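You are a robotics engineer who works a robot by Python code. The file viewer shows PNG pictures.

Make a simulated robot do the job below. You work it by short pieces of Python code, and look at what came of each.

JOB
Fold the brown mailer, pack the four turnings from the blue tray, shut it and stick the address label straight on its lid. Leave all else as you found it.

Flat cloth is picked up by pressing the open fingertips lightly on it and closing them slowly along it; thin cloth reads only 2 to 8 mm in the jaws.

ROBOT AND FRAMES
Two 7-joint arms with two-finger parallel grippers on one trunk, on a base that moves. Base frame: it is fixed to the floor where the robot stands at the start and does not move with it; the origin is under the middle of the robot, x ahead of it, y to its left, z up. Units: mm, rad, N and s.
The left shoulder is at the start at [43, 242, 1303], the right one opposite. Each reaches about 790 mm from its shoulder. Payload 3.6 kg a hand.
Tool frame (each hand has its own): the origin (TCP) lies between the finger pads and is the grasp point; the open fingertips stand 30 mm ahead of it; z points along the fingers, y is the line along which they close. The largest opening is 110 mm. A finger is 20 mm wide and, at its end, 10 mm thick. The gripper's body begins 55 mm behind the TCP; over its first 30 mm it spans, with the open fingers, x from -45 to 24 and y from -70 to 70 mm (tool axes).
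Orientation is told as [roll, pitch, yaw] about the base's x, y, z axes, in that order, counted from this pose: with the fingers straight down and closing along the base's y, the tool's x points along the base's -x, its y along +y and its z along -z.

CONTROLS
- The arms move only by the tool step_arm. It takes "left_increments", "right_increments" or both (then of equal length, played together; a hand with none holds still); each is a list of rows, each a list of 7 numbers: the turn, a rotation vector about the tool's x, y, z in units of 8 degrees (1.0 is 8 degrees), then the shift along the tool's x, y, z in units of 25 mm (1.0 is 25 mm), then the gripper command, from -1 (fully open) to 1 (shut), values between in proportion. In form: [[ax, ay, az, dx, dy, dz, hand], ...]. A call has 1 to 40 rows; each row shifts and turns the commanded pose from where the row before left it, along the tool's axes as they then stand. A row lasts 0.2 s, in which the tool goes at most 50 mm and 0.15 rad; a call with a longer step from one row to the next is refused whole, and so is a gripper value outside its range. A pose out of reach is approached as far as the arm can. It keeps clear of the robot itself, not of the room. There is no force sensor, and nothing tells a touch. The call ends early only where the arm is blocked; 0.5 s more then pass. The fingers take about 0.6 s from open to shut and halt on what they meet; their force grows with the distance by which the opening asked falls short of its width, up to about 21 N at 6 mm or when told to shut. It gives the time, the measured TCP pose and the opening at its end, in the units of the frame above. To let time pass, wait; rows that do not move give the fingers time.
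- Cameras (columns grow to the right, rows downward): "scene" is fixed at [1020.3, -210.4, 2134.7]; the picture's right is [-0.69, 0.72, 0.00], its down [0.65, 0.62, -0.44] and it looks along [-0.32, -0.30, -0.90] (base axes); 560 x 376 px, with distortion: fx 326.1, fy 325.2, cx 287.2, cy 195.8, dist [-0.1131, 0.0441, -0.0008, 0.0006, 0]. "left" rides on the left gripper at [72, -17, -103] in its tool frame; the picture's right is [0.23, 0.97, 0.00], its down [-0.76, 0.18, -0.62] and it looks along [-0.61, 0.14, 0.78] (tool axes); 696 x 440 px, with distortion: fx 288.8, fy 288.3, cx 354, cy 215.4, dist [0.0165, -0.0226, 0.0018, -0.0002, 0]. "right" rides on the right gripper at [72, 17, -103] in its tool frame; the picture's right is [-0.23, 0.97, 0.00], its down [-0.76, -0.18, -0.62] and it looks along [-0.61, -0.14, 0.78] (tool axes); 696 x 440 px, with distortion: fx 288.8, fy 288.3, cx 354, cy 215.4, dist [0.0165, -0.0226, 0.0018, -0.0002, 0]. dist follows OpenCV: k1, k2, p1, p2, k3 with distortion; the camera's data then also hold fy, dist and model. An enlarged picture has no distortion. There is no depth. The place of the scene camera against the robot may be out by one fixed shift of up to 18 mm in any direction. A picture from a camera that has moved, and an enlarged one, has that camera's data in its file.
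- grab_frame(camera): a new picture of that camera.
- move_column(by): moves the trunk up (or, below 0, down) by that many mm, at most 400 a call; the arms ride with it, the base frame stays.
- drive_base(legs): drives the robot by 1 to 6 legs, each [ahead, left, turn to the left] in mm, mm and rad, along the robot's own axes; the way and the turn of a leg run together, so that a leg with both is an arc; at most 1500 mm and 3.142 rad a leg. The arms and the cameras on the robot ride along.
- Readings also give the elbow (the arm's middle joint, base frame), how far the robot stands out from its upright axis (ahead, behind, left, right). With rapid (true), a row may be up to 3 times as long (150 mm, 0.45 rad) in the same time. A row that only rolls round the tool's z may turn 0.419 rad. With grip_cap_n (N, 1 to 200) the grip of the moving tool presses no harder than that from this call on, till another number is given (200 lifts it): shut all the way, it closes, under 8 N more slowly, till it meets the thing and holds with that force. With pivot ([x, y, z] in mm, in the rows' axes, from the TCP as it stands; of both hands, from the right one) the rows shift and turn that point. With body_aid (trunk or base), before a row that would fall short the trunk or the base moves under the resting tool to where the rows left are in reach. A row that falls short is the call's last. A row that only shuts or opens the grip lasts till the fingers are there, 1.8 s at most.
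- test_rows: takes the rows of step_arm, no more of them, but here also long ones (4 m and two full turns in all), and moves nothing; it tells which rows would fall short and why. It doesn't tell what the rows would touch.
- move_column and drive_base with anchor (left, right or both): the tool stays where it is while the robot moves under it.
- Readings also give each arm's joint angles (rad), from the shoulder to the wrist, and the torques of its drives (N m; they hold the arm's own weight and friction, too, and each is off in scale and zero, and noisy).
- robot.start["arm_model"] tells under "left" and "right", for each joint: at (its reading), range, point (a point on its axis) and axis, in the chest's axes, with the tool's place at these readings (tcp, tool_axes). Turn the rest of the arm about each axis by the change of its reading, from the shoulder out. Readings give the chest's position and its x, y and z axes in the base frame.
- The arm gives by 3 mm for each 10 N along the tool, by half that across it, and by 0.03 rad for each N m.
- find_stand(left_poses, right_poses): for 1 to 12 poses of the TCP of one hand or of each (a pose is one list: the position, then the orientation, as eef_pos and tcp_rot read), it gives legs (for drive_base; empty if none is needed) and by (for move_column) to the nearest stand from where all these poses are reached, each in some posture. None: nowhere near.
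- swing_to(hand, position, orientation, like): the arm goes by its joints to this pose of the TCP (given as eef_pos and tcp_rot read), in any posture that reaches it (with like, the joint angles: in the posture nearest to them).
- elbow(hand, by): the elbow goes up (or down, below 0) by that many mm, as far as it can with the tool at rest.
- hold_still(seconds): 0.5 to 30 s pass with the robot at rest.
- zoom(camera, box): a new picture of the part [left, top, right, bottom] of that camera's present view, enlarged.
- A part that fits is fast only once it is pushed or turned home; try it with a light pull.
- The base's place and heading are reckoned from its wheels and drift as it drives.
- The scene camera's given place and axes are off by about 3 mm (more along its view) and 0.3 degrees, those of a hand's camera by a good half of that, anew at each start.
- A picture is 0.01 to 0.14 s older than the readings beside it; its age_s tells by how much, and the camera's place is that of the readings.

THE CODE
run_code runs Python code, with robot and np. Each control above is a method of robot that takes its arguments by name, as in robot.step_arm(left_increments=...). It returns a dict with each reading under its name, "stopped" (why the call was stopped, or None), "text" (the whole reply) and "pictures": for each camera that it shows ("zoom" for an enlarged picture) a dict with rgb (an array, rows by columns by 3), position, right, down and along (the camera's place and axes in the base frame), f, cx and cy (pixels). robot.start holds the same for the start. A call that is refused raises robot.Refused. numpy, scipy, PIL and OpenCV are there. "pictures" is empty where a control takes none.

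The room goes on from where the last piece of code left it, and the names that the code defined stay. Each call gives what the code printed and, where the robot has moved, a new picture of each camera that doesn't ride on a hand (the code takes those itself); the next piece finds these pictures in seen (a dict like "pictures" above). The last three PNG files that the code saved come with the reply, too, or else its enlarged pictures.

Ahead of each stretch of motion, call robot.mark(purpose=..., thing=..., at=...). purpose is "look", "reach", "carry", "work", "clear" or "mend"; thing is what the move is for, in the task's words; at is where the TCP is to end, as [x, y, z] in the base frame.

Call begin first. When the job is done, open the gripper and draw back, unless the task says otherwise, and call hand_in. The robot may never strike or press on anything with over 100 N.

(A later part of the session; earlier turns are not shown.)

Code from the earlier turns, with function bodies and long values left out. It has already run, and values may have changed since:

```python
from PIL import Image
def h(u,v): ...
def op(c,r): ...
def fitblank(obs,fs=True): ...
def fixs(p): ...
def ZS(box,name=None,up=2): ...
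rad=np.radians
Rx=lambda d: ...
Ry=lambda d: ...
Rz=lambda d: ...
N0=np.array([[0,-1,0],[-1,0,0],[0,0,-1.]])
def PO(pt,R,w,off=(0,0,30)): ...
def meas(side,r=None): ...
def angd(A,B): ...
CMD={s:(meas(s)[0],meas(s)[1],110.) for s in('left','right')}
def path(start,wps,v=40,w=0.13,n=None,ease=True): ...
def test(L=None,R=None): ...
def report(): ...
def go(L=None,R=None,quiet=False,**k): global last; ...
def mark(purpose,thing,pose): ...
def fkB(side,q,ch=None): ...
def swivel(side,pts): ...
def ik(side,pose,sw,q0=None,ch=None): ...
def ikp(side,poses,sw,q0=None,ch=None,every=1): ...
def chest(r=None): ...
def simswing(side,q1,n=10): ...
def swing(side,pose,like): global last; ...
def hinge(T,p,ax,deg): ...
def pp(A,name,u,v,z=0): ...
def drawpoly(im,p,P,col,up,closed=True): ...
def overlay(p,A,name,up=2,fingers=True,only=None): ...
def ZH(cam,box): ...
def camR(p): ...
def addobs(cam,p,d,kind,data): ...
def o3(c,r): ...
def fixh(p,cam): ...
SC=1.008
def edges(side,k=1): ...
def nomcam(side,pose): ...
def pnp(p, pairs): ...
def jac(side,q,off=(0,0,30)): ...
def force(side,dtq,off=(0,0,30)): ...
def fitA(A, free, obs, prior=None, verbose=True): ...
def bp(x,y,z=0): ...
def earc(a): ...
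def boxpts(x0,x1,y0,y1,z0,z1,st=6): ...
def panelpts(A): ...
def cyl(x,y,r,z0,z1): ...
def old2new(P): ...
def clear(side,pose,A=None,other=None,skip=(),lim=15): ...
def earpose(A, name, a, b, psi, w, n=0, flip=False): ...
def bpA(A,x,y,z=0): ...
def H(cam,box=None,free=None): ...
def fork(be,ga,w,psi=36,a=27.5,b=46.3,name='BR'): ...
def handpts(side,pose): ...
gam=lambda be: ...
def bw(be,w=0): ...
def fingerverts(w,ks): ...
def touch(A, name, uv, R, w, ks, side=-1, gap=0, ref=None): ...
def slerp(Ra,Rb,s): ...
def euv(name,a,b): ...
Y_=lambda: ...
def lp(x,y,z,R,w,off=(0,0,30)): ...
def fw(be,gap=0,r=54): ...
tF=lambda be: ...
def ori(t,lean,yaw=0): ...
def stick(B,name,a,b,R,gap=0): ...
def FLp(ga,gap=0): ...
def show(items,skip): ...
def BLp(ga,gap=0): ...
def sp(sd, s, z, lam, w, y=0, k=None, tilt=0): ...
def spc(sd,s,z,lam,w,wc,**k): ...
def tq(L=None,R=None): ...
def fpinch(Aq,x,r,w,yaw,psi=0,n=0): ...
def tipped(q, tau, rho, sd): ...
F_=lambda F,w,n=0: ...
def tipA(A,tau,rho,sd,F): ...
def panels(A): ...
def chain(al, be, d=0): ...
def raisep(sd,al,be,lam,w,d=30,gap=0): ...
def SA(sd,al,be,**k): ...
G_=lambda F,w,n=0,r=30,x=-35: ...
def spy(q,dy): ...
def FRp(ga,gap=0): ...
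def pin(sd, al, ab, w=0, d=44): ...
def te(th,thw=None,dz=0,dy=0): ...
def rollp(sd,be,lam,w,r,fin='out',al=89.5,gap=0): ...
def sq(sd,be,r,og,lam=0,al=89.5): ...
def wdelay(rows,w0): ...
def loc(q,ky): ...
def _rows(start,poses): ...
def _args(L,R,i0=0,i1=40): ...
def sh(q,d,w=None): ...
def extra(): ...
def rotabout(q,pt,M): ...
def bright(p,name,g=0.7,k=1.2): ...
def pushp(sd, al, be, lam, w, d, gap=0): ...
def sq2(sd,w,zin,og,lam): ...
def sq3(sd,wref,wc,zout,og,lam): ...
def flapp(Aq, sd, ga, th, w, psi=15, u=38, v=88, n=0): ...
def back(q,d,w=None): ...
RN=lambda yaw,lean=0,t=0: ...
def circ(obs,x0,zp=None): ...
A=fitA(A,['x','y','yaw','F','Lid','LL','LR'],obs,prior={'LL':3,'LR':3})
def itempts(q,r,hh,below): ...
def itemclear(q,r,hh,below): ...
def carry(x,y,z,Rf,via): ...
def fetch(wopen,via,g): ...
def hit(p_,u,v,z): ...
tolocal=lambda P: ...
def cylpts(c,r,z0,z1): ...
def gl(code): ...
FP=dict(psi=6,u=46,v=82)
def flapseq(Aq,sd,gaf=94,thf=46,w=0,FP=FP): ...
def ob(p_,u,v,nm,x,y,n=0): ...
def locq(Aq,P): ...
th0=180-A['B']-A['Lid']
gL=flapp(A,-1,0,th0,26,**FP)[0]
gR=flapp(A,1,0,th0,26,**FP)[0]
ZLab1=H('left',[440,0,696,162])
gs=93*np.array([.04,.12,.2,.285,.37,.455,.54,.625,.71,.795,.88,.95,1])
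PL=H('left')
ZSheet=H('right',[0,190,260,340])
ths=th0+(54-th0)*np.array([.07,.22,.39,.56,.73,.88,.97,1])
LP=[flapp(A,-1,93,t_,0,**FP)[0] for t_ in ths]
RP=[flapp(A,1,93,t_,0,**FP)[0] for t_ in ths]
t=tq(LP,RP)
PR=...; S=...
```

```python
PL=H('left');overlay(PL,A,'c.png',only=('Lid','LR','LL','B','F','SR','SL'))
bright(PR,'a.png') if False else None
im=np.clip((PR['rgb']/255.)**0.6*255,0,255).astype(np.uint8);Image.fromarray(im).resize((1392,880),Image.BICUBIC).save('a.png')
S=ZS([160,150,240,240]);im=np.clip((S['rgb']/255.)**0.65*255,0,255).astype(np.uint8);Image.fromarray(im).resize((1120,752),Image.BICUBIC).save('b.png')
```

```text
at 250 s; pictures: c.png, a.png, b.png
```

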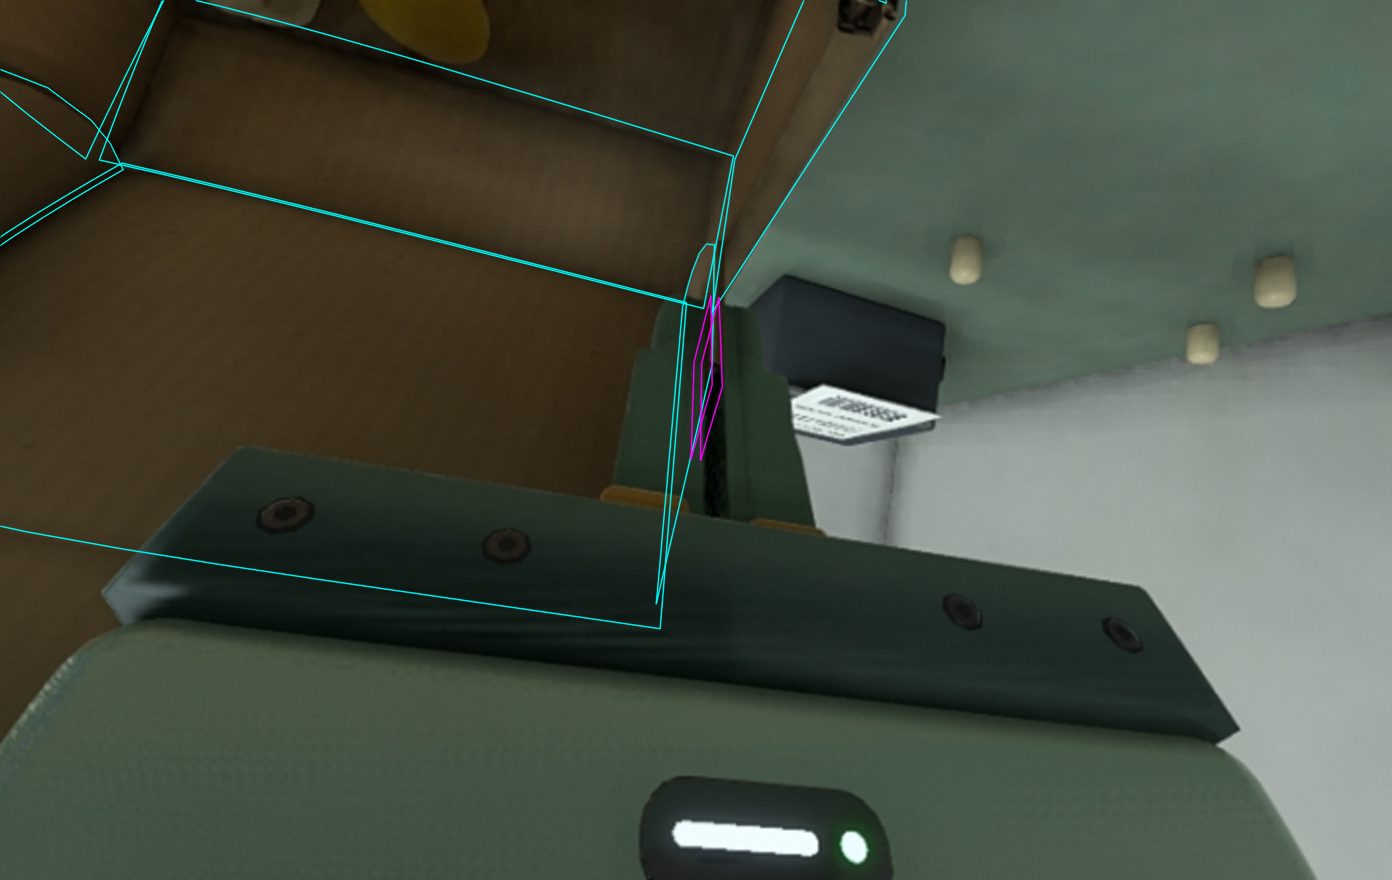

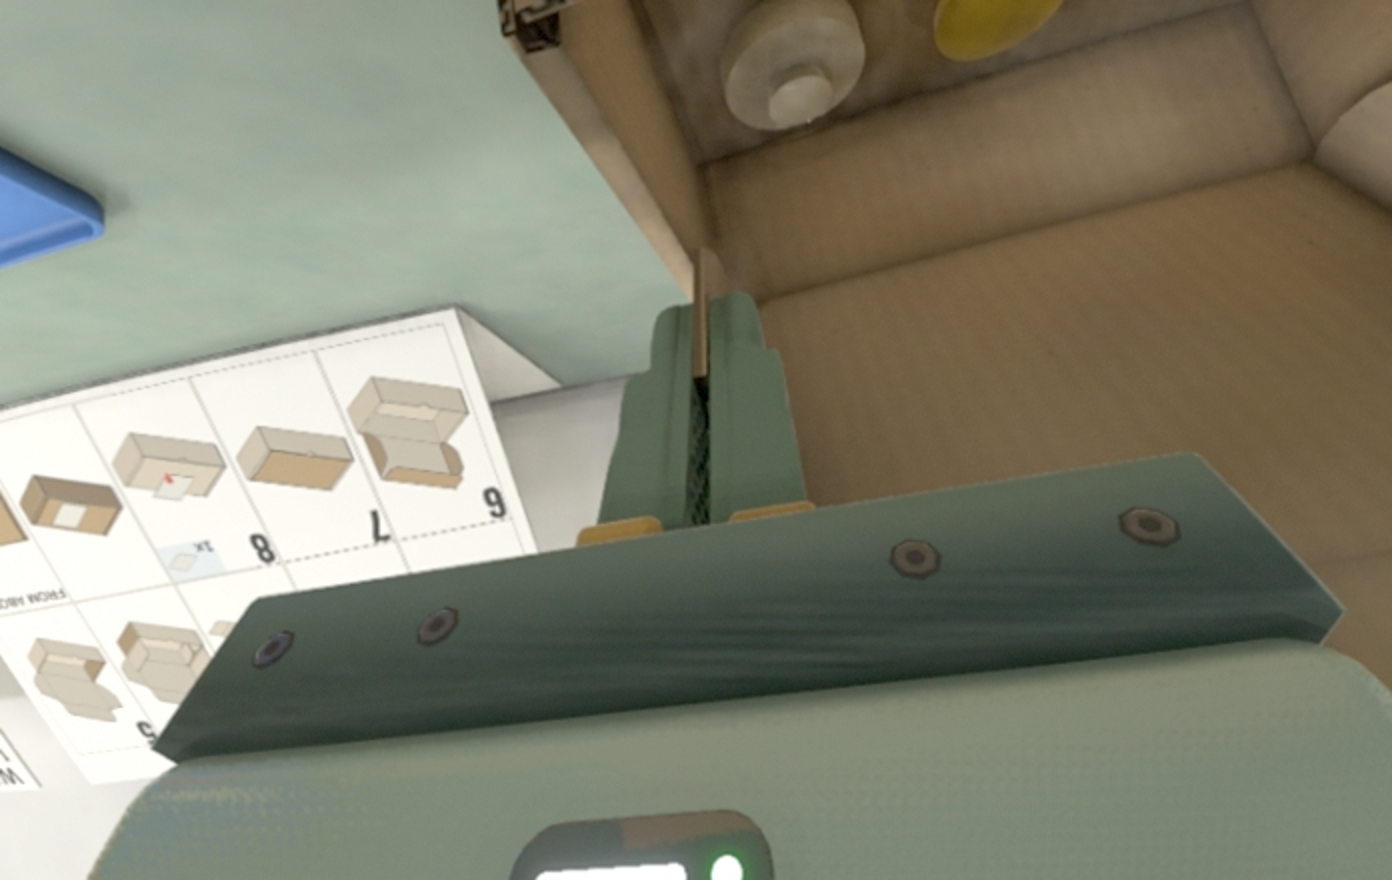

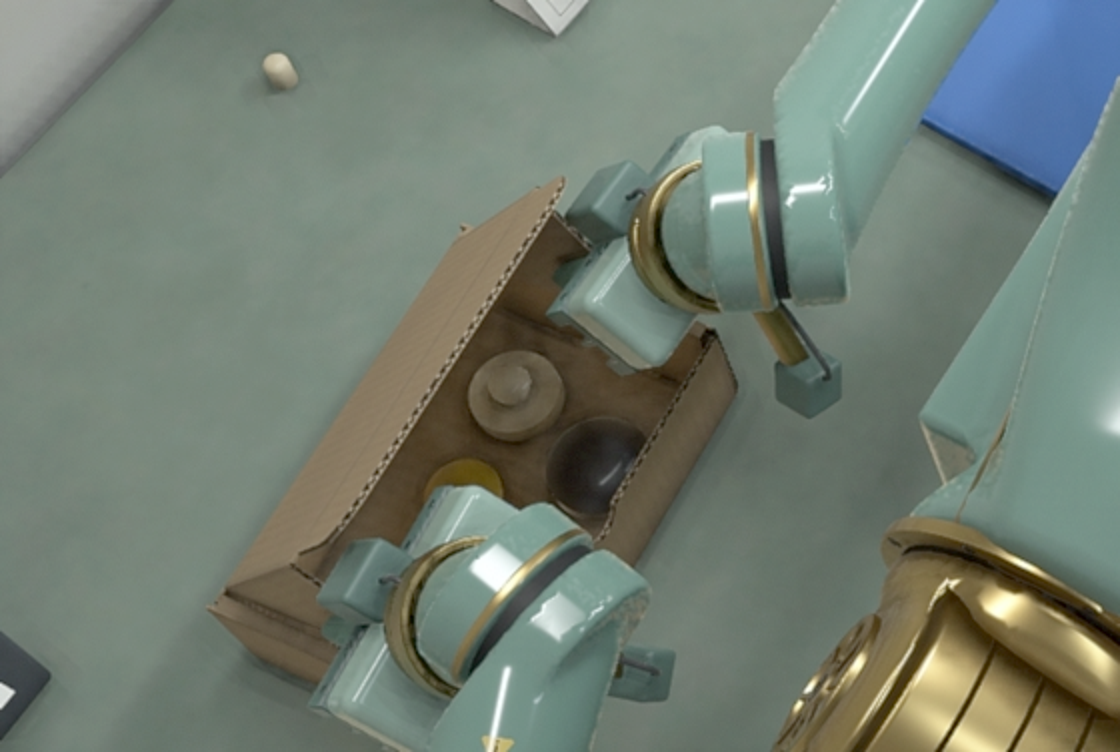

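```python
PLab2=PL;ZLab2=H('left',[360,125,490,235])
def simtuck(wp,mu=0.7,mub=0.4,kt=0.005,kl=0.005,th=54.,ta=0.,peak=0.,M0=0.02,steps=260,fc=0.5):
    # wp: list of (Y,z,tilt) of the fingertip's end-face centre, box-local. Returns states at the waypoints
    Hh=np.array([76.,69.]);out=[];slip=None;lidpk=92-th
    def geo(th,ta):
        c=Hh+145*np.array([-np.cos(rad(th)),np.sin(rad(th))]);ph=rad(th-ta);dd=np.array([-np.cos(ph),np.sin(ph)]);nn=np.array([np.sin(ph),np.cos(ph)]);return c,dd,nn
    T=0.;prev=None
    for a_,b_ in zip(wp,wp[1:]):
        for s in np.linspace(0,1,steps)[1:]:
            Yc,zc,tl=np.array(a_)*(1-s)+np.array(b_)*s
            ex=np.array([np.cos(rad(tl)),np.sin(rad(tl))]);ez=np.array([np.sin(rad(tl)),-np.cos(rad(tl))]);cen=np.array([Yc,zc])
            for it in range(12):
                c,dd,nn=geo(th,ta);E=c+65*dd+1.25*nn;cand=[]
                xe=(E-cen)@ex
                if abs(xe)<=9 and nn@(-ez)>0 and (dd@(-ez))>0: cand.append((-(E-cen)@ez,E,ez,('e',xe)))
                for k in(-9,9):
                    Pk=cen+k*ex;r_=(Pk-c)@dd
                    if 0<r_<=65: cand.append((1.25-(Pk-c)@nn,Pk,-nn,('c%d'%k,-r_)))
                    elif r_<=0:
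                        d0=np.array([-np.cos(rad(th)),np.sin(rad(th))]);n0=np.array([np.sin(rad(th)),np.cos(rad(th))]);cand.append((1.25-(Pk-c)@n0,Pk,-n0,('l%d'%k,-(Pk-c)@d0)))
                F=np.zeros(2);Pc=c;tag='-';N=0
                if cand:
                    pen,Pc,nv,(tag,xs)=max(cand,key=lambda x:x[0])
                    if pen>0:
                        N=3*pen;tv=np.array([-nv[1],nv[0]])
                        rel=(xs if tag=='e' else -xs)
                        if prev and prev[0]==tag: T+=-3*(xs-prev[1])*(1 if tag=='e' else -1)*np.sign(tv@(ex if tag=='e' else -dd) or 1)
                        T=np.clip(T,-mu*N,mu*N);F=N*nv+T*tv;prev=(tag,xs)
                    else: prev=None;T=0
                cr=lambda r,f:(r[0]*f[1]-r[1]*f[0])/1000
                Mt=cr(Pc-c,F) if tag[0]!='l' else 0;Ml=cr(Pc-Hh,F)
                peak=max(peak,ta);lidpk=max(lidpk,92-th)
                rt=Mt-kt*(ta-fc*peak)-M0*min(1,ta/3)
                Mf=2*mub*0.135*np.interp(th,[0,30,54],[2.1,1.9,1.25]);rl=Ml+0.025-kl*(92-th-fc*lidpk)
                rl=np.sign(rl)*max(0,abs(rl)-Mf)
                ta+=np.clip(rt*2.0,-.3,.3);th-=np.clip(rl*0.3,-.1,.1)
        c,dd,nn=geo(th,ta);E=c+65*dd
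        out.append((round(th),round(ta),tag,round(float((Pc-c)@dd)),np.round(F,1).tolist(),np.round(E).tolist()))
    return out
def tkp(th,ta,r,tilt,k):
    # end-face centre so that the point k mm behind the centre lies on the tuck's outer face at radius r
    c=np.array([76.,69.])+145*np.array([-np.cos(rad(th)),np.sin(rad(th))]);ph=rad(th-ta);P=c+r*np.array([-np.cos(ph),np.sin(ph)])+1.25*np.array([np.sin(ph),np.cos(ph)])
    P=P-k*np.array([np.cos(rad(tilt)),np.sin(rad(tilt))]);return (P[0],P[1],tilt)
W0=[tkp(54,-3,65,15,-3),tkp(52,15,65,15,-3),tkp(50,35,64,15,-3),tkp(48,55,50,15,9),tkp(45,75,46,12,9),tkp(41,95,42,9,9),tkp(36,108,39,6,9),tkp(29,108,38,5,9),tkp(22,107,38,4,9)]
print(np.round(W0))
for mu,mub,kt in[(1,.5,.005),(.6,.5,.005),(.6,.25,.005),(.6,.25,.008),(.35,.4,.005)]:
    print(mu,mub,kt);[print('   ',o) for o in simtuck(W0,mu,mub,kt,steps=120)]
```

```text
[[-41. 242.  15.]
 [-62. 224.  15.]
 [-76. 199.  15.]
 [-79. 170.  15.]
 [-76. 148.  12.]
 [-68. 129.   9.]
 [-63. 117.   6.]
 [-68. 101.   5.]
 [-72.  85.   4.]]
1 0.5 0.005
    (53, 17, 'e', 65, [-0.4, -0.9], [-64.0, 223.0])
    (51, 37, 'e', 65, [0.4, -1.9], [-78.0, 198.0])
    (50, 60, 'e', 65, [1.4, -2.4], [-81.0, 169.0])
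    (48, 79, 'c9', 54, [2.4, -3.2], [-76.0, 144.0])
    (46, 97, 'c9', 55, [3.2, -3.6], [-66.0, 123.0])
    (43, 106, 'c9', 55, [3.9, -3.8], [-59.0, 109.0])
    (36, 106, 'c9', 55, [4.2, -3.6], [-63.0, 93.0])
    (29, 106, 'c9', 55, [4.5, -3.3], [-66.0, 76.0])
0.6 0.5 0.005
    (53, 18, 'e', 65, [-0.1, -1.2], [-63.0, 223.0])
    (52, 38, 'e', 65, [0.5, -1.9], [-77.0, 198.0])
    (50, 60, 'e', 65, [1.4, -2.4], [-81.0, 169.0])
    (48, 79, 'c9', 55, [2.4, -3.2], [-76.0, 144.0])
    (46, 97, 'c9', 55, [3.2, -3.6], [-66.0, 123.0])
    (43, 106, 'c9', 55, [3.9, -3.8], [-59.0, 109.0])
    (36, 106, 'c9', 55, [4.2, -3.6], [-63.0, 93.0])
    (29, 106, 'c9', 55, [4.4, -3.3], [-66.0, 76.0])
0.6 0.25 0.005
    (51, 13, 'e', 65, [-0.0, -1.0], [-65.0, 223.0])
    (50, 34, 'e', 65, [1.5, -2.1], [-80.0, 197.0])
    (48, 56, 'e', 65, [2.1, -2.2], [-85.0, 168.0])
    (46, 76, 'c9', 49, [3.3, -3.0], [-81.0, 142.0])
    (44, 95, 'c9', 50, [4.0, -3.3], [-69.0, 119.0])
    (41, 106, 'c9', 50, [4.7, -3.4], [-61.0, 104.0])
    (34, 106, 'c9', 50, [5.0, -3.0], [-65.0, 88.0])
    (27, 105, 'c9', 50, [5.2, -2.5], [-67.0, 71.0])
0.6 0.25 0.008
    (51, 11, 'e', 65, [0.1, -1.3], [-66.0, 223.0])
    (49, 32, 'e', 65, [3.1, -3.4], [-81.0, 197.0])
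    (39, 31, 'c-9', 52, [0.8, -1.9], [-101.0, 168.0])
    (31, 30, 'c-9', 37, [1.2, -2.2], [-113.0, 146.0])
    (24, 26, 'c-9', 21, [1.6, -2.4], [-121.0, 126.0])
    (19, 23, 'c-9', 11, [1.8, -2.5], [-126.0, 111.0])
    (13, 22, 'c-9', 12, [-0.4, -1.9], [-129.0, 92.0])
    (7, 19, 'l9', -5, [-1.7, -2.2], [-131.0, 71.0])
0.35 0.4 0.005
    (53, 16, 'e', 65, [0.2, -1.4], [-64.0, 223.0])
    (51, 36, 'e', 65, [0.8, -2.0], [-79.0, 197.0])
    (48, 56, 'e', 65, [1.6, -2.3], [-86.0, 168.0])
    (40, 62, 'c9', 35, [3.4, -3.9], [-95.0, 139.0])
    (38, 89, 'c9', 34, [5.5, -4.6], [-80.0, 108.0])
    (34, 104, 'c9', 35, [6.9, -5.0], [-66.0, 90.0])
    (28, 104, 'c9', 35, [7.2, -4.3], [-68.0, 74.0])
    (24, 104, 'c9', 43, [6.1, -3.3], [-68.0, 64.0])
at 250 s; pictures: 580_zoom.png
```

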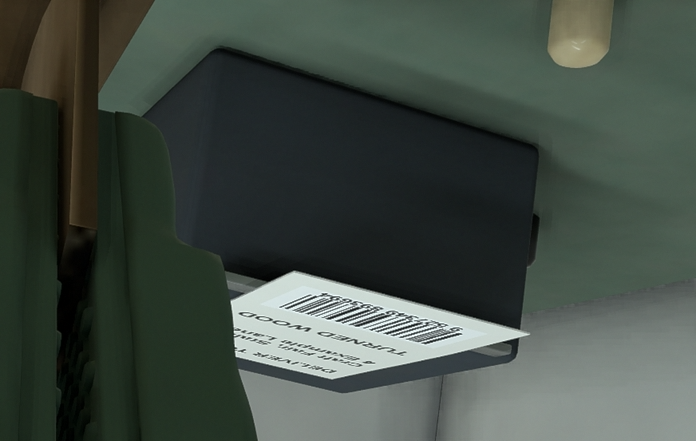

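```python
def exitp(sd,w,u,v): return flapp(A,sd,91,54,w,psi=6,u=u,v=v)[0]
oL_=(CMD['left'][0],CMD['left'][1],20.);oR_=(CMD['right'][0],CMD['right'][1],20.)
RS=Rx(-12)@N0;RT=Rx(15)@Rz(-17)@N0
wl=[exitp(-1,22,76,99),lp(-160,-48,110,Rx(33)@N0,30),lp(-198,-10,112,Rx(15)@N0,45),lp(-196,70,108,Rx(-4)@N0,65),lp(-140,112,88,RS,85),lp(-60,106,60,RS,100),lp(-20,98,50,RS,100)]
wr=[exitp(1,22,76,99),lp(160,-48,110,Rx(33)@N0,26),lp(186,-48,160,Rx(22)@Rz(-4)@N0,30),lp(160,-48,235,Rx(15)@Rz(-10)@N0,30),lp(100,-42,268,RT,30),lp(15,-36,262,RT,30)]
LP=path(oL_,wl,v=36,w=0.13);RP=path(oR_,wr,v=36,w=0.13,n=len(LP))
print(len(LP),len(RP))
Aq={**A,'LL':89,'LR':89}
for a_,b_ in zip(LP,RP): print(loc(a_,0),clear('left',a_,Aq,b_,skip=('turn',),lim=14),'|',loc(b_,0),clear('right',b_,Aq,None,skip=('turn',),lim=14))
print(tq([oL_]+LP,[oR_]+RP))
```

```text
16 16
[-102.8  -28.2  105.7] ['f+-LL 6', 'f--LL 12'] | [101.6 -25.8 106.1] ['f+-LR 14', 'f--LR 4']
[-111.4  -45.9  104.8] ['f--LL 9'] | [106.2 -42.6 104.3] ['f+-LR 11', 'f--LR 11']
[-151.1  -48.1  109.2] [] | [133.9 -45.8 105.8] ['f+-LR 8']
[-174.4  -44.   110.9] [] | [161.  -48.1 110.4] []
[-190.4  -28.5  112. ] [] | [176.8 -47.8 128.7] []
[-198.1   -9.5  112. ] [] | [185.8 -47.7 156.1] []
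[-199.4   16.2  110.8] [] | [183.3 -48.5 181.8] []
[-198.2   48.3  109.3] [] | [174.5 -48.5 208.9] []
[-194.5   75.3  107.4] [] | [162.5 -48.1 231.6] []
[-172.8   99.8   99.6] [] | [145.6 -46.4 249. ] []
[-142.7  112.    89. ] [] | [120.4 -43.9 263.5] []
[-114.6  111.1   78.4] [] | [ 94.6 -41.5 268. ] []
[-82.7 108.6  67.1] [] | [ 69.2 -39.5 267.7] []
[-51.1 104.7  57.5] [] | [ 42.7 -37.7 266. ] []
[-29.3 100.2  52.1] ['f+-B 12', 'f--B 12'] | [ 23.4 -36.5 263.5] []
[-20.  98.  50.] ['f+-B 10', 'f+-Lid 13', 'f--B 10', 'f--Lid 13'] | [ 15. -36. 262.] []
every row is in reach
at 250 s; pictures: scene
```

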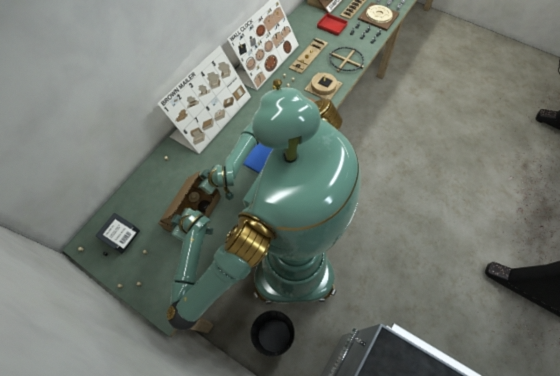

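```python
mark('clear','side flaps of the lid',oR_)
go([oL_],[oR_])
PR=H('right');overlay(PR,A,'a.png',only=('Lid','LR','LL','B','F','SR','SL'))
S=ZS([160,150,240,240]);overlay(S,A,'b.png',fingers=False,only=('Lid','LR','LL','Tuck','F'))
```

```text
left tcp [-113.2   16.5  130.3] tip [-116.    36.3  107.9] err [ 0.  -1.9 -0.4] rot err [-0.2  0.1  0.1] w 20.3 / 20.0 elbow [-343. -255.  270.]
   q [0.525, 0.979, -1.03, 2.367, 0.693, -1.7, 1.845] tq [8.07, 6.04, 4.23, 3.57, -0.67, -0.09, 0.03]
right tcp [ 87.   45.5 131.2] tip [ 84.6  65.3 108.8] err [-3.6  0.9  0.5] rot err [-0.3 -0.   0.1] w 20.0 / 20.0 elbow [388. -53. 246.]
   q [0.972, 0.159, -1.515, 1.904, 0.934, -2.14, 2.306] tq [11.45, -3.59, 5.94, 3.09, -0.66, -0.22, -0.05]
t 250.2 stopped None chest [ 151.  -337.8  439.1]
at 250 s; pictures: scene, a.png, b.png
```

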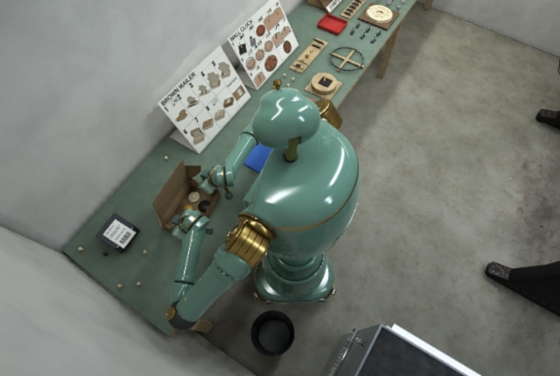

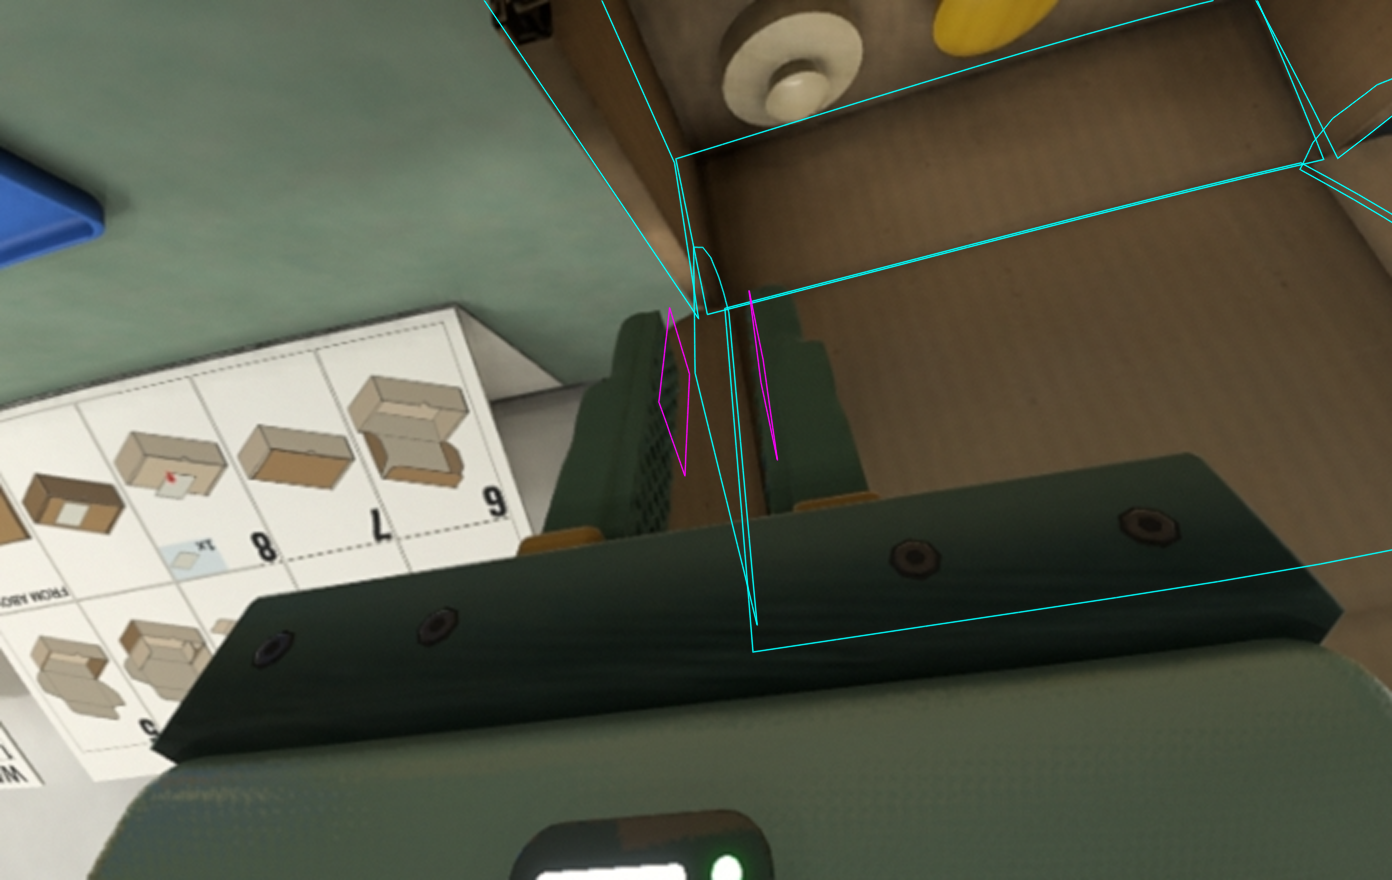

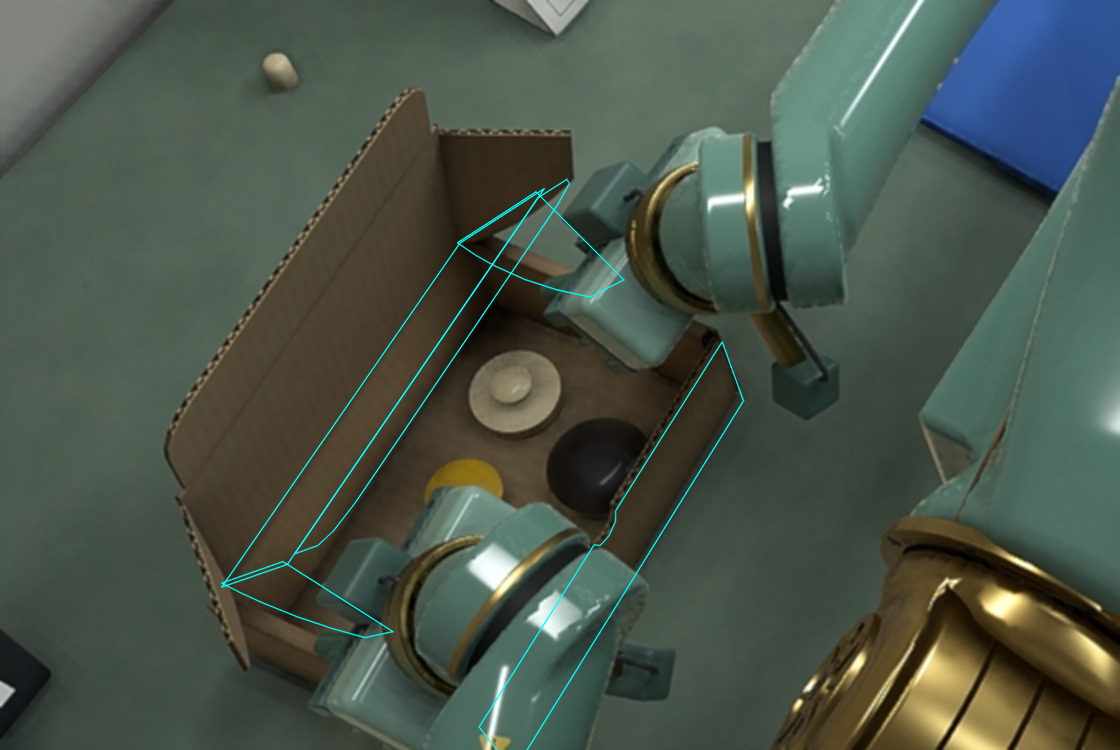

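```python
S=ZS([160,150,240,240]);overlay(S,None,'b.png',fingers=False)
oS=[ob(S,571,131,'LR',166.3,261.6,-1.25),ob(S,573,177,'LR',166.3,209.2,-1.25),ob(S,434,128,'Lid',105.3,290.3,-1.25),ob(S,178,497,'Lid',-105.3,290.3,-1.25),
    ob(S,409,90,'Tuck',79.6,355.3,-1.25),ob(S,177,411,'Tuck',-79.6,355.3,-1.25),ob(S,247,667,'LL',-166.3,209.2,-1.25),ob(S,716,334,'F',112.9,-145.5,-1.25)]
A2=fitA({**A,'Lid':16,'LL':50,'LR':50},['x','y','yaw','Lid','LL','LR','Tuck'],oS,{'Tuck':2})
overlay(S,A2,'a.png',fingers=False,only=('Lid','LR','LL','Tuck','F','B','SL','SR'))
PR=H('right');PL=H('left');overlay(PL,A2,'c.png',only=('Lid','LR','LL','B','F','SR','SL'))
```

```text
{'x': -14.4, 'y': 62.7, 'yaw': 8.0, 'Lid': 18.5, 'LL': 52.3, 'LR': 51.4, 'Tuck': -1.3} res [-0.4 -0.6 -0.5  0.   1.   0.6  3.3 -0.1  1.  -1.   0.4  0.1 -7.9  0.7 -2.1  5.9 -0.8  0.4  0.2  0.3  0.2 -0.2 -0.9 -0.5]
at 250 s; pictures: b.png, a.png, c.png
```

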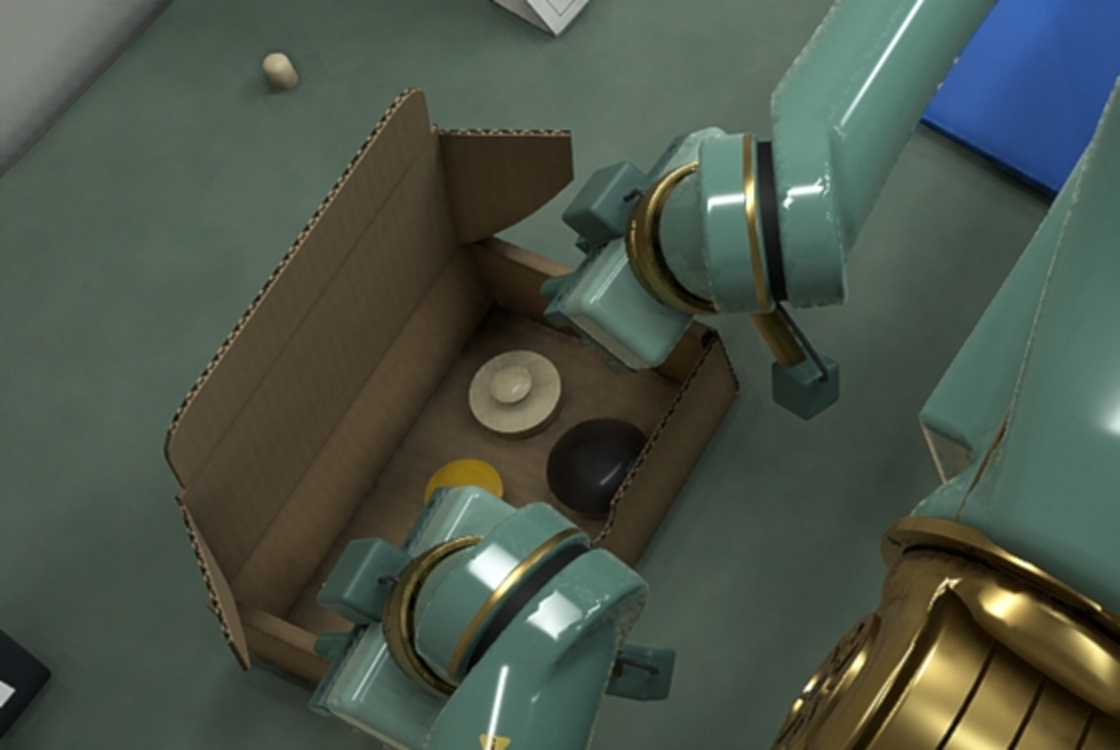

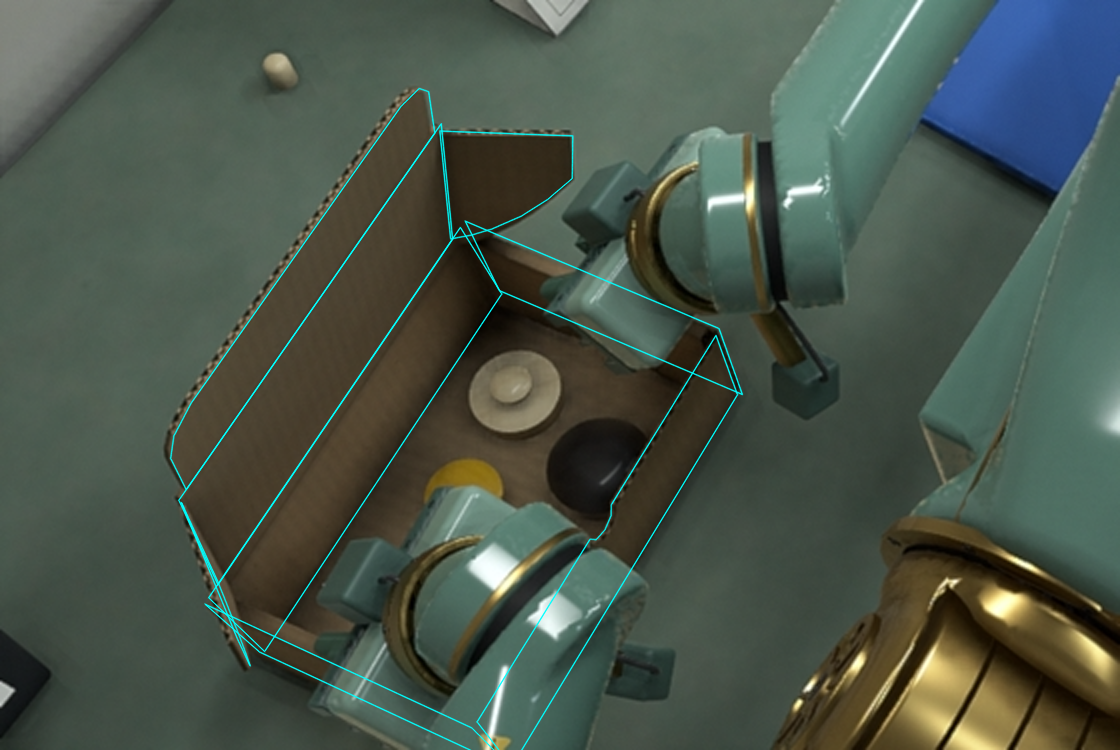

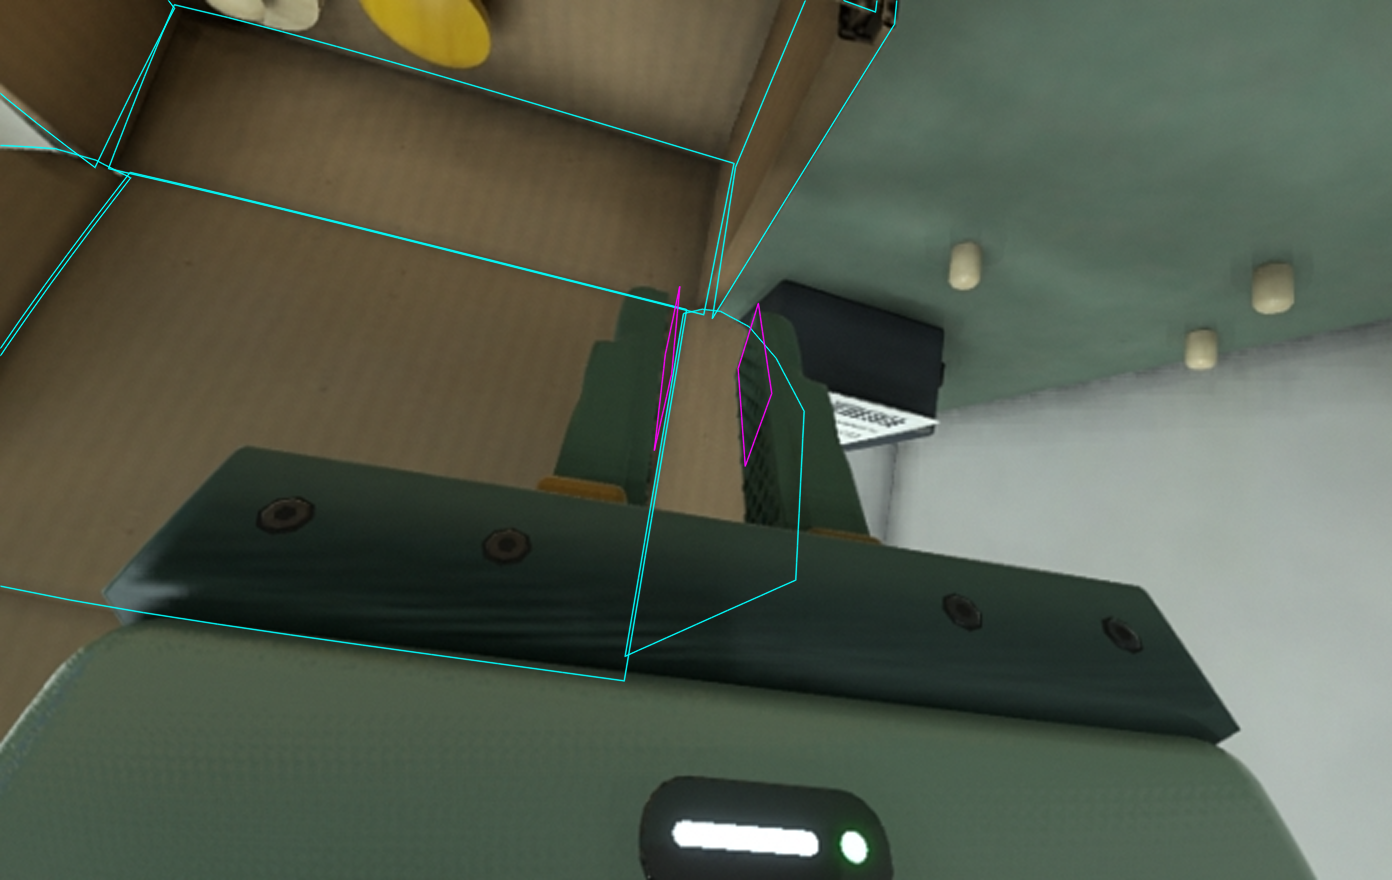

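```python
oS2=[oS[i] for i in(0,1,2,3,6,7)]+[ob(S,737,391,'F',112.9,-74.4,-2.5)]
A2=fitA({**A,'Lid':18,'LL':52,'LR':52,'y':62},['x','y','yaw','Lid','LL','LR','B'],oS2,{'B':1,'x':1,'yaw':0.5})
A.update(A2);th1=180-A['B']-A['Lid'];print(th1)
FP=dict(psi=7,u=45,v=98)
def regrip(sd):
    ga=A['LR' if sd>0 else 'LL'];f=lambda u,v,w:flapp(A,sd,ga,th1,w,psi=7,u=u,v=v)[0]
    s_='right' if sd>0 else 'left';pre=f(84,98,28)
    mid=PO((CMD[s_][0]+CMD[s_][1][:,2]*30+pre[0]+pre[1][:,2]*30)/2+Y_()@[0,-8,4],slerp(CMD[s_][1],pre[1],0.55),24)
    return path(CMD[s_],[mid,pre,f(45,98,26)],v=30,w=0.13,n=10)
LP=regrip(-1);RP=regrip(1)
for a_,b_ in zip(LP,RP): print(loc(a_,0),clear('left',a_,A,b_,skip=('turn',),lim=12),'|',loc(b_,0),clear('right',b_,A,None,skip=('turn',),lim=12))
def fold2(sd,thf=35):
    ga0=A['LR' if sd>0 else 'LL'];out=[]
    for f_,th_ in[(.08,th1+.5),(.26,th1+2),(.46,th1+3.5),(.66,th1+4.5),(.85,th1+4),(1,th1+1)]: out.append(flapp(A,sd,ga0+(93-ga0)*f_,th_,0,**FP)[0])
    for f_ in(.12,.29,.47,.65,.82,.95,1): out.append(flapp({**A,'B':A['B']+(89.5-A['B'])*min(1,2*f_)},sd,93,th1+(thf-th1)*f_,0,**FP)[0])
    return out
print(tq(LP+fold2(-1),None));print(tq(None,RP+fold2(1)))
Aq={**A,'B':89.5,'Lid':180-89.5-35,'LL':93,'LR':93}
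for s_,sd in(('left',-1),('right',1)):
    q=fold2(sd)[-1];print(loc(q,0),clear(s_,(q[0],q[1],3),Aq,None,skip=('turn',),lim=12))
```

```text
{'x': -14.6, 'y': 64.1, 'yaw': 8.1, 'Lid': 18.1, 'LL': 52.2, 'LR': 51.4, 'B': 88.1} res [-0.7 -0.5 -0.5 -0.3  1.4  0.7  3.1 -0.1  0.9 -1.  -0.1 -0.2  0.1  0.1  0.1 -0.4  0.5  0.1 -1.  -1.3 -0.9]
73.7997483880658
[-107.1  -13.5  111.6] [] | [105.2 -15.1 111.6] []
[-113.6  -17.1  117.8] [] | [112.2 -17.1 117.7] []
[-120.5  -19.5  123.5] [] | [119.5 -19.1 123.5] []
[-127.9  -20.7  128.9] ['f+-LL 12'] | [127.  -21.1 128.8] []
[-136.6  -20.5  133.7] ['f+-LL 12'] | [135.7 -22.5 133.7] []
[-147.8  -18.6  138.1] [] | [146.9 -21.1 138.1] []
[-155.8  -15.8  142.5] [] | [155.7 -16.9 142.4] []
[-152.8   -8.1  147.6] [] | [154.6  -7.2 147.6] ['f+-LR 12']
[-139.8    7.7  151.6] ['f--LL 11'] | [140.7   8.2 151.6] ['f+-LR 11']
[-132.9   15.3  153.3] ['f+-LL 12', 'f--LL 12'] | [133.4  15.6 153.4] ['f+-LR 12', 'f--LR 12']
every row is in reach
every row is in reach
[-103.   -31.1   88.6] ['f+-SL 9', 'f+-TL 8', 'f+-IL 8', 'f+-LL 0', 'f--LL 0', 'body-Tuck 7']
[103.  -31.1  88.6] ['f+-LR 0', 'f--SR 9', 'f--TR 8', 'f--IR 8', 'f--LR 0', 'body-Tuck 7']
at 250 s; pictures: scene
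```

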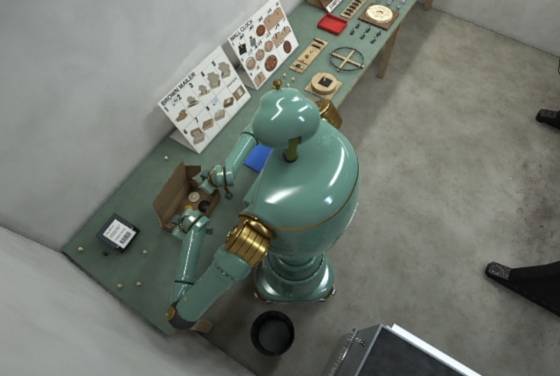

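```python
mark('mend','side flaps of the lid: pinch them again',RP[-1])
go(LP,RP)
ZR=H('right',[230,60,560,270]);overlay(ZR,A,'a.png',only=('Lid','LR','LL','B','F','SR','SL'))
ZL=H('left',[130,50,460,260]);overlay(ZL,A,'c.png',only=('Lid','LR','LL','B','F','SR','SL'))
```

```text
left tcp [-148.7   48.7  181. ] tip [-148.    59.8  153.2] err [ 0.3 -0.5 -0.1] rot err [-0.2 -0.   0.1] w 26.2 / 26.0 elbow [-362. -219.  340.]
   q [0.909, 1.068, -1.012, 2.178, 1.478, -1.71, 0.918] tq [10.28, 5.89, 5.84, 2.24, -0.34, 0.13, 0.05]
right tcp [118.   88.3 180.4] tip [114.1  98.7 152.5] err [-1.1  0.4 -0.8] rot err [-0.3 -0.   0.1] w 26.5 / 26.0 elbow [426.  -9. 327.]
   q [1.243, 0.288, -1.4, 1.827, 1.48, -1.911, 1.325] tq [13.23, -1.2, 7.25, 2.0, -0.4, 0.03, -0.04]
t 253.0 stopped None chest [ 151.  -337.7  439.3]
at 253 s; pictures: scene, a.png, c.png
```

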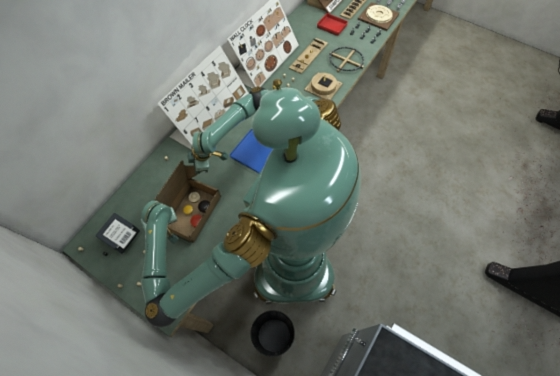

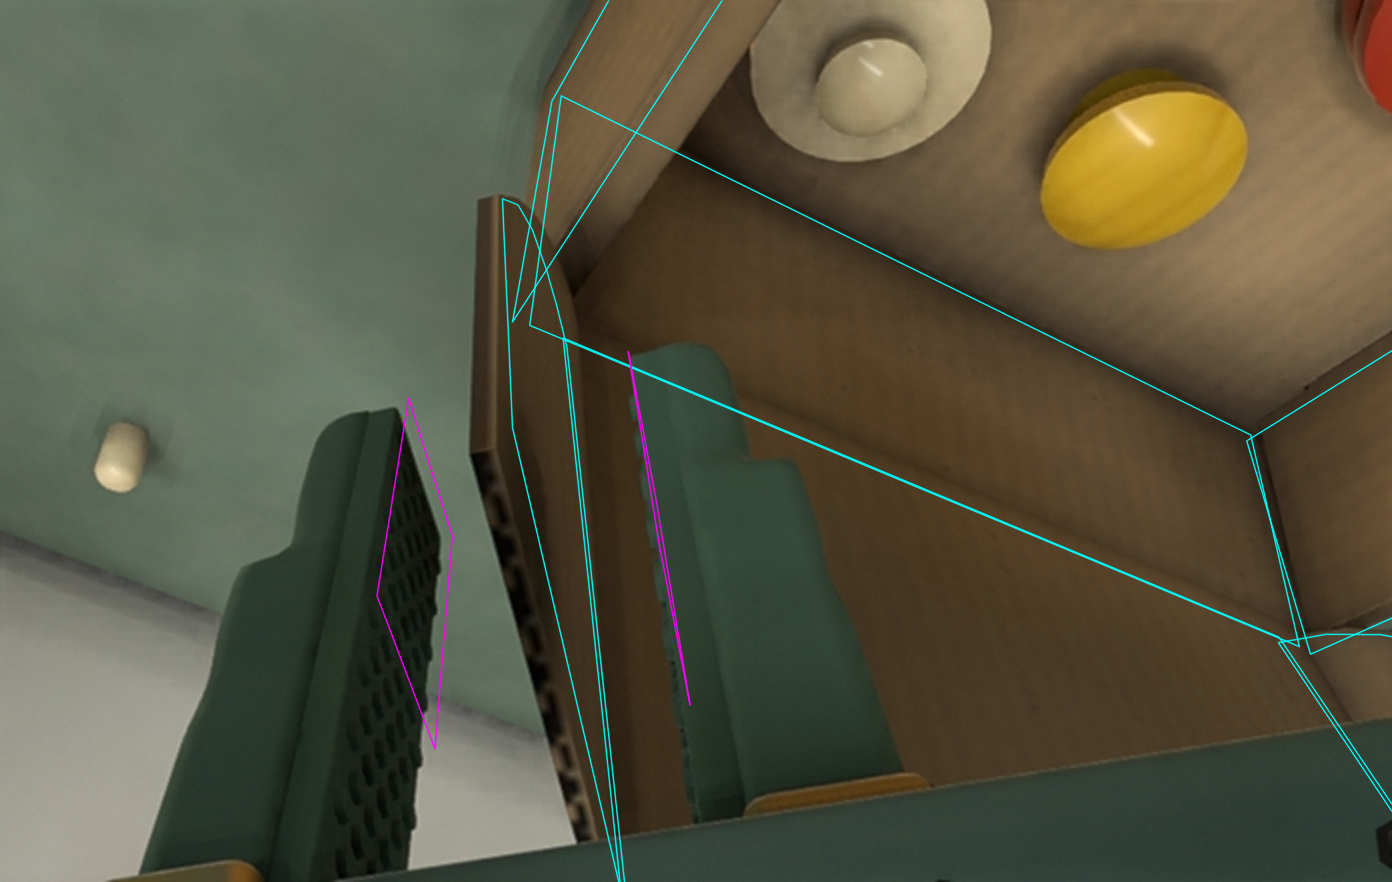

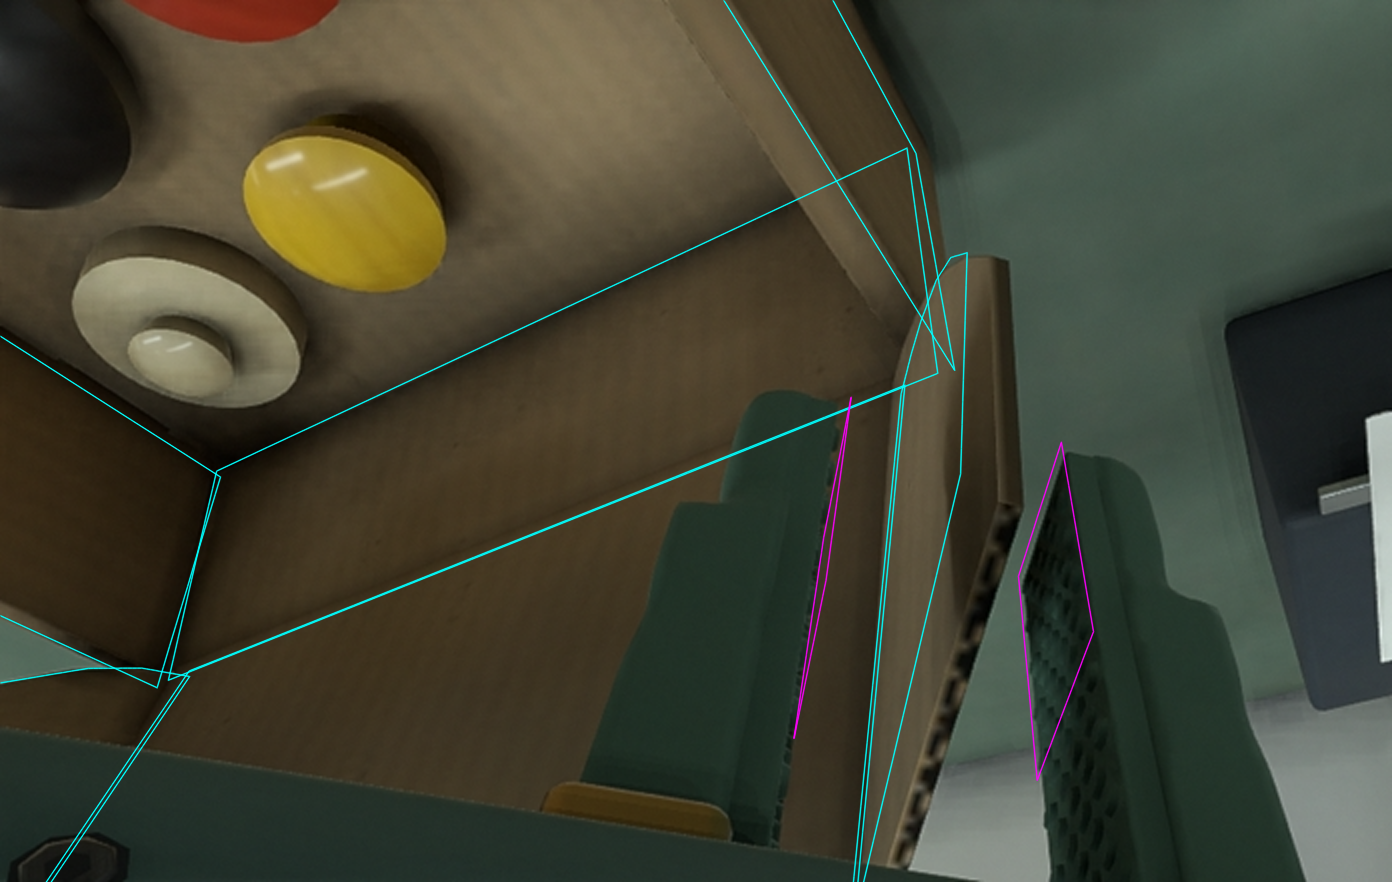

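```python
def obl(p_,u,v,nm,a,b): return (p_,h(u,v),nm,(a[0]/SC,a[1]/SC,a[2] if len(a)>2 else 0),(b[0]/SC,b[1]/SC,b[2] if len(b)>2 else 0))
oR=[ob(ZR,495,449,'LR',166.3,261.6),ob(ZR,470,454,'LR',166.3,261.6,-2.5),ob(ZR,499,194,'LR',166.3,209.2),ob(ZR,478,199,'LR',166.3,209.2,-2.5),
    obl(ZR,575,838,'LR',(166.3,261.6,-2.5),(105.3,283.2,-2.5)),obl(ZR,760,407,'Lid',(-105,145.2),(105,145.2)),obl(ZR,1250,618,'Lid',(-105,145.2),(105,145.2)),
    obl(ZR,700,160,'B',(-105,74.4),(105,74.4)),obl(ZR,1230,425,'B',(-105,74.4),(105,74.4))]
oL=[ob(ZL,998,502,'LL',-166.3,261.6),ob(ZL,1022,508,'LL',-166.3,261.6,-2.5),ob(ZL,990,256,'LL',-166.3,209.2),ob(ZL,1009,260,'LL',-166.3,209.2,-2.5),
    obl(ZL,910,866,'LL',(-166.3,261.6,-2.5),(-105.3,283.2,-2.5)),obl(ZL,700,458,'Lid',(-105,145.2),(105,145.2)),obl(ZL,250,640,'Lid',(-105,145.2),(105,145.2)),
    obl(ZL,780,212,'B',(-105,74.4),(105,74.4)),obl(ZL,260,455,'B',(-105,74.4),(105,74.4))]
A2=fitA(A,['x','y','yaw','Lid','LL','LR','B'],oR+oL,{'B':1,'x':2,'yaw':1})
overlay(ZR,A2,'a.png',only=('Lid','LR','LL','B','F','SR','SL'));overlay(ZL,A2,'c.png',only=('Lid','LR','LL','B','F','SR','SL'))
for s_,nm,sd in(('left','LL',-1),('right','LR',1)):
    T=panels(A2)[nm][0];q=meas(s_);P=np.linalg.inv(T)@np.r_[q[0]+q[1][:,2]*30,1];Rl=T[:3,:3].T@q[1]
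    print(s_,'u,v,n',round(sd*P[0]-105.3,1),round(P[1]-145.2,1),round(P[2],1),'z axis',np.round(Rl[:,2],3),'y axis',np.round(Rl[:,1],3))
```

```text
{'x': -14.8, 'y': 64.0, 'yaw': 8.0, 'Lid': 14.7, 'LL': 48.9, 'LR': 50.1, 'B': 89.9} res [-0.2 -0.3 -0.2 -0.3 -0.4 -0.3 -0.1  0.9  0.7 -0.4  0.7  0.6 -0.4 -0.7 -0.1 -0.5 -0.  -0.  -0.2 -0.3  0.1 -0.3 -0.4  0.   0.7  0.6  0.3  0.7  0.7  0.8 -0.1  0.4  1.   1.5]
left u,v,n 45.7 96.5 2.4 z axis [ 0.137 -0.99  -0.023] y axis [-0.062  0.015 -0.998]
right u,v,n 44.3 95.4 0.4 z axis [-0.139 -0.99  -0.014] y axis [-0.02  -0.012  1.   ]
at 253 s; pictures: a.png, c.png
```

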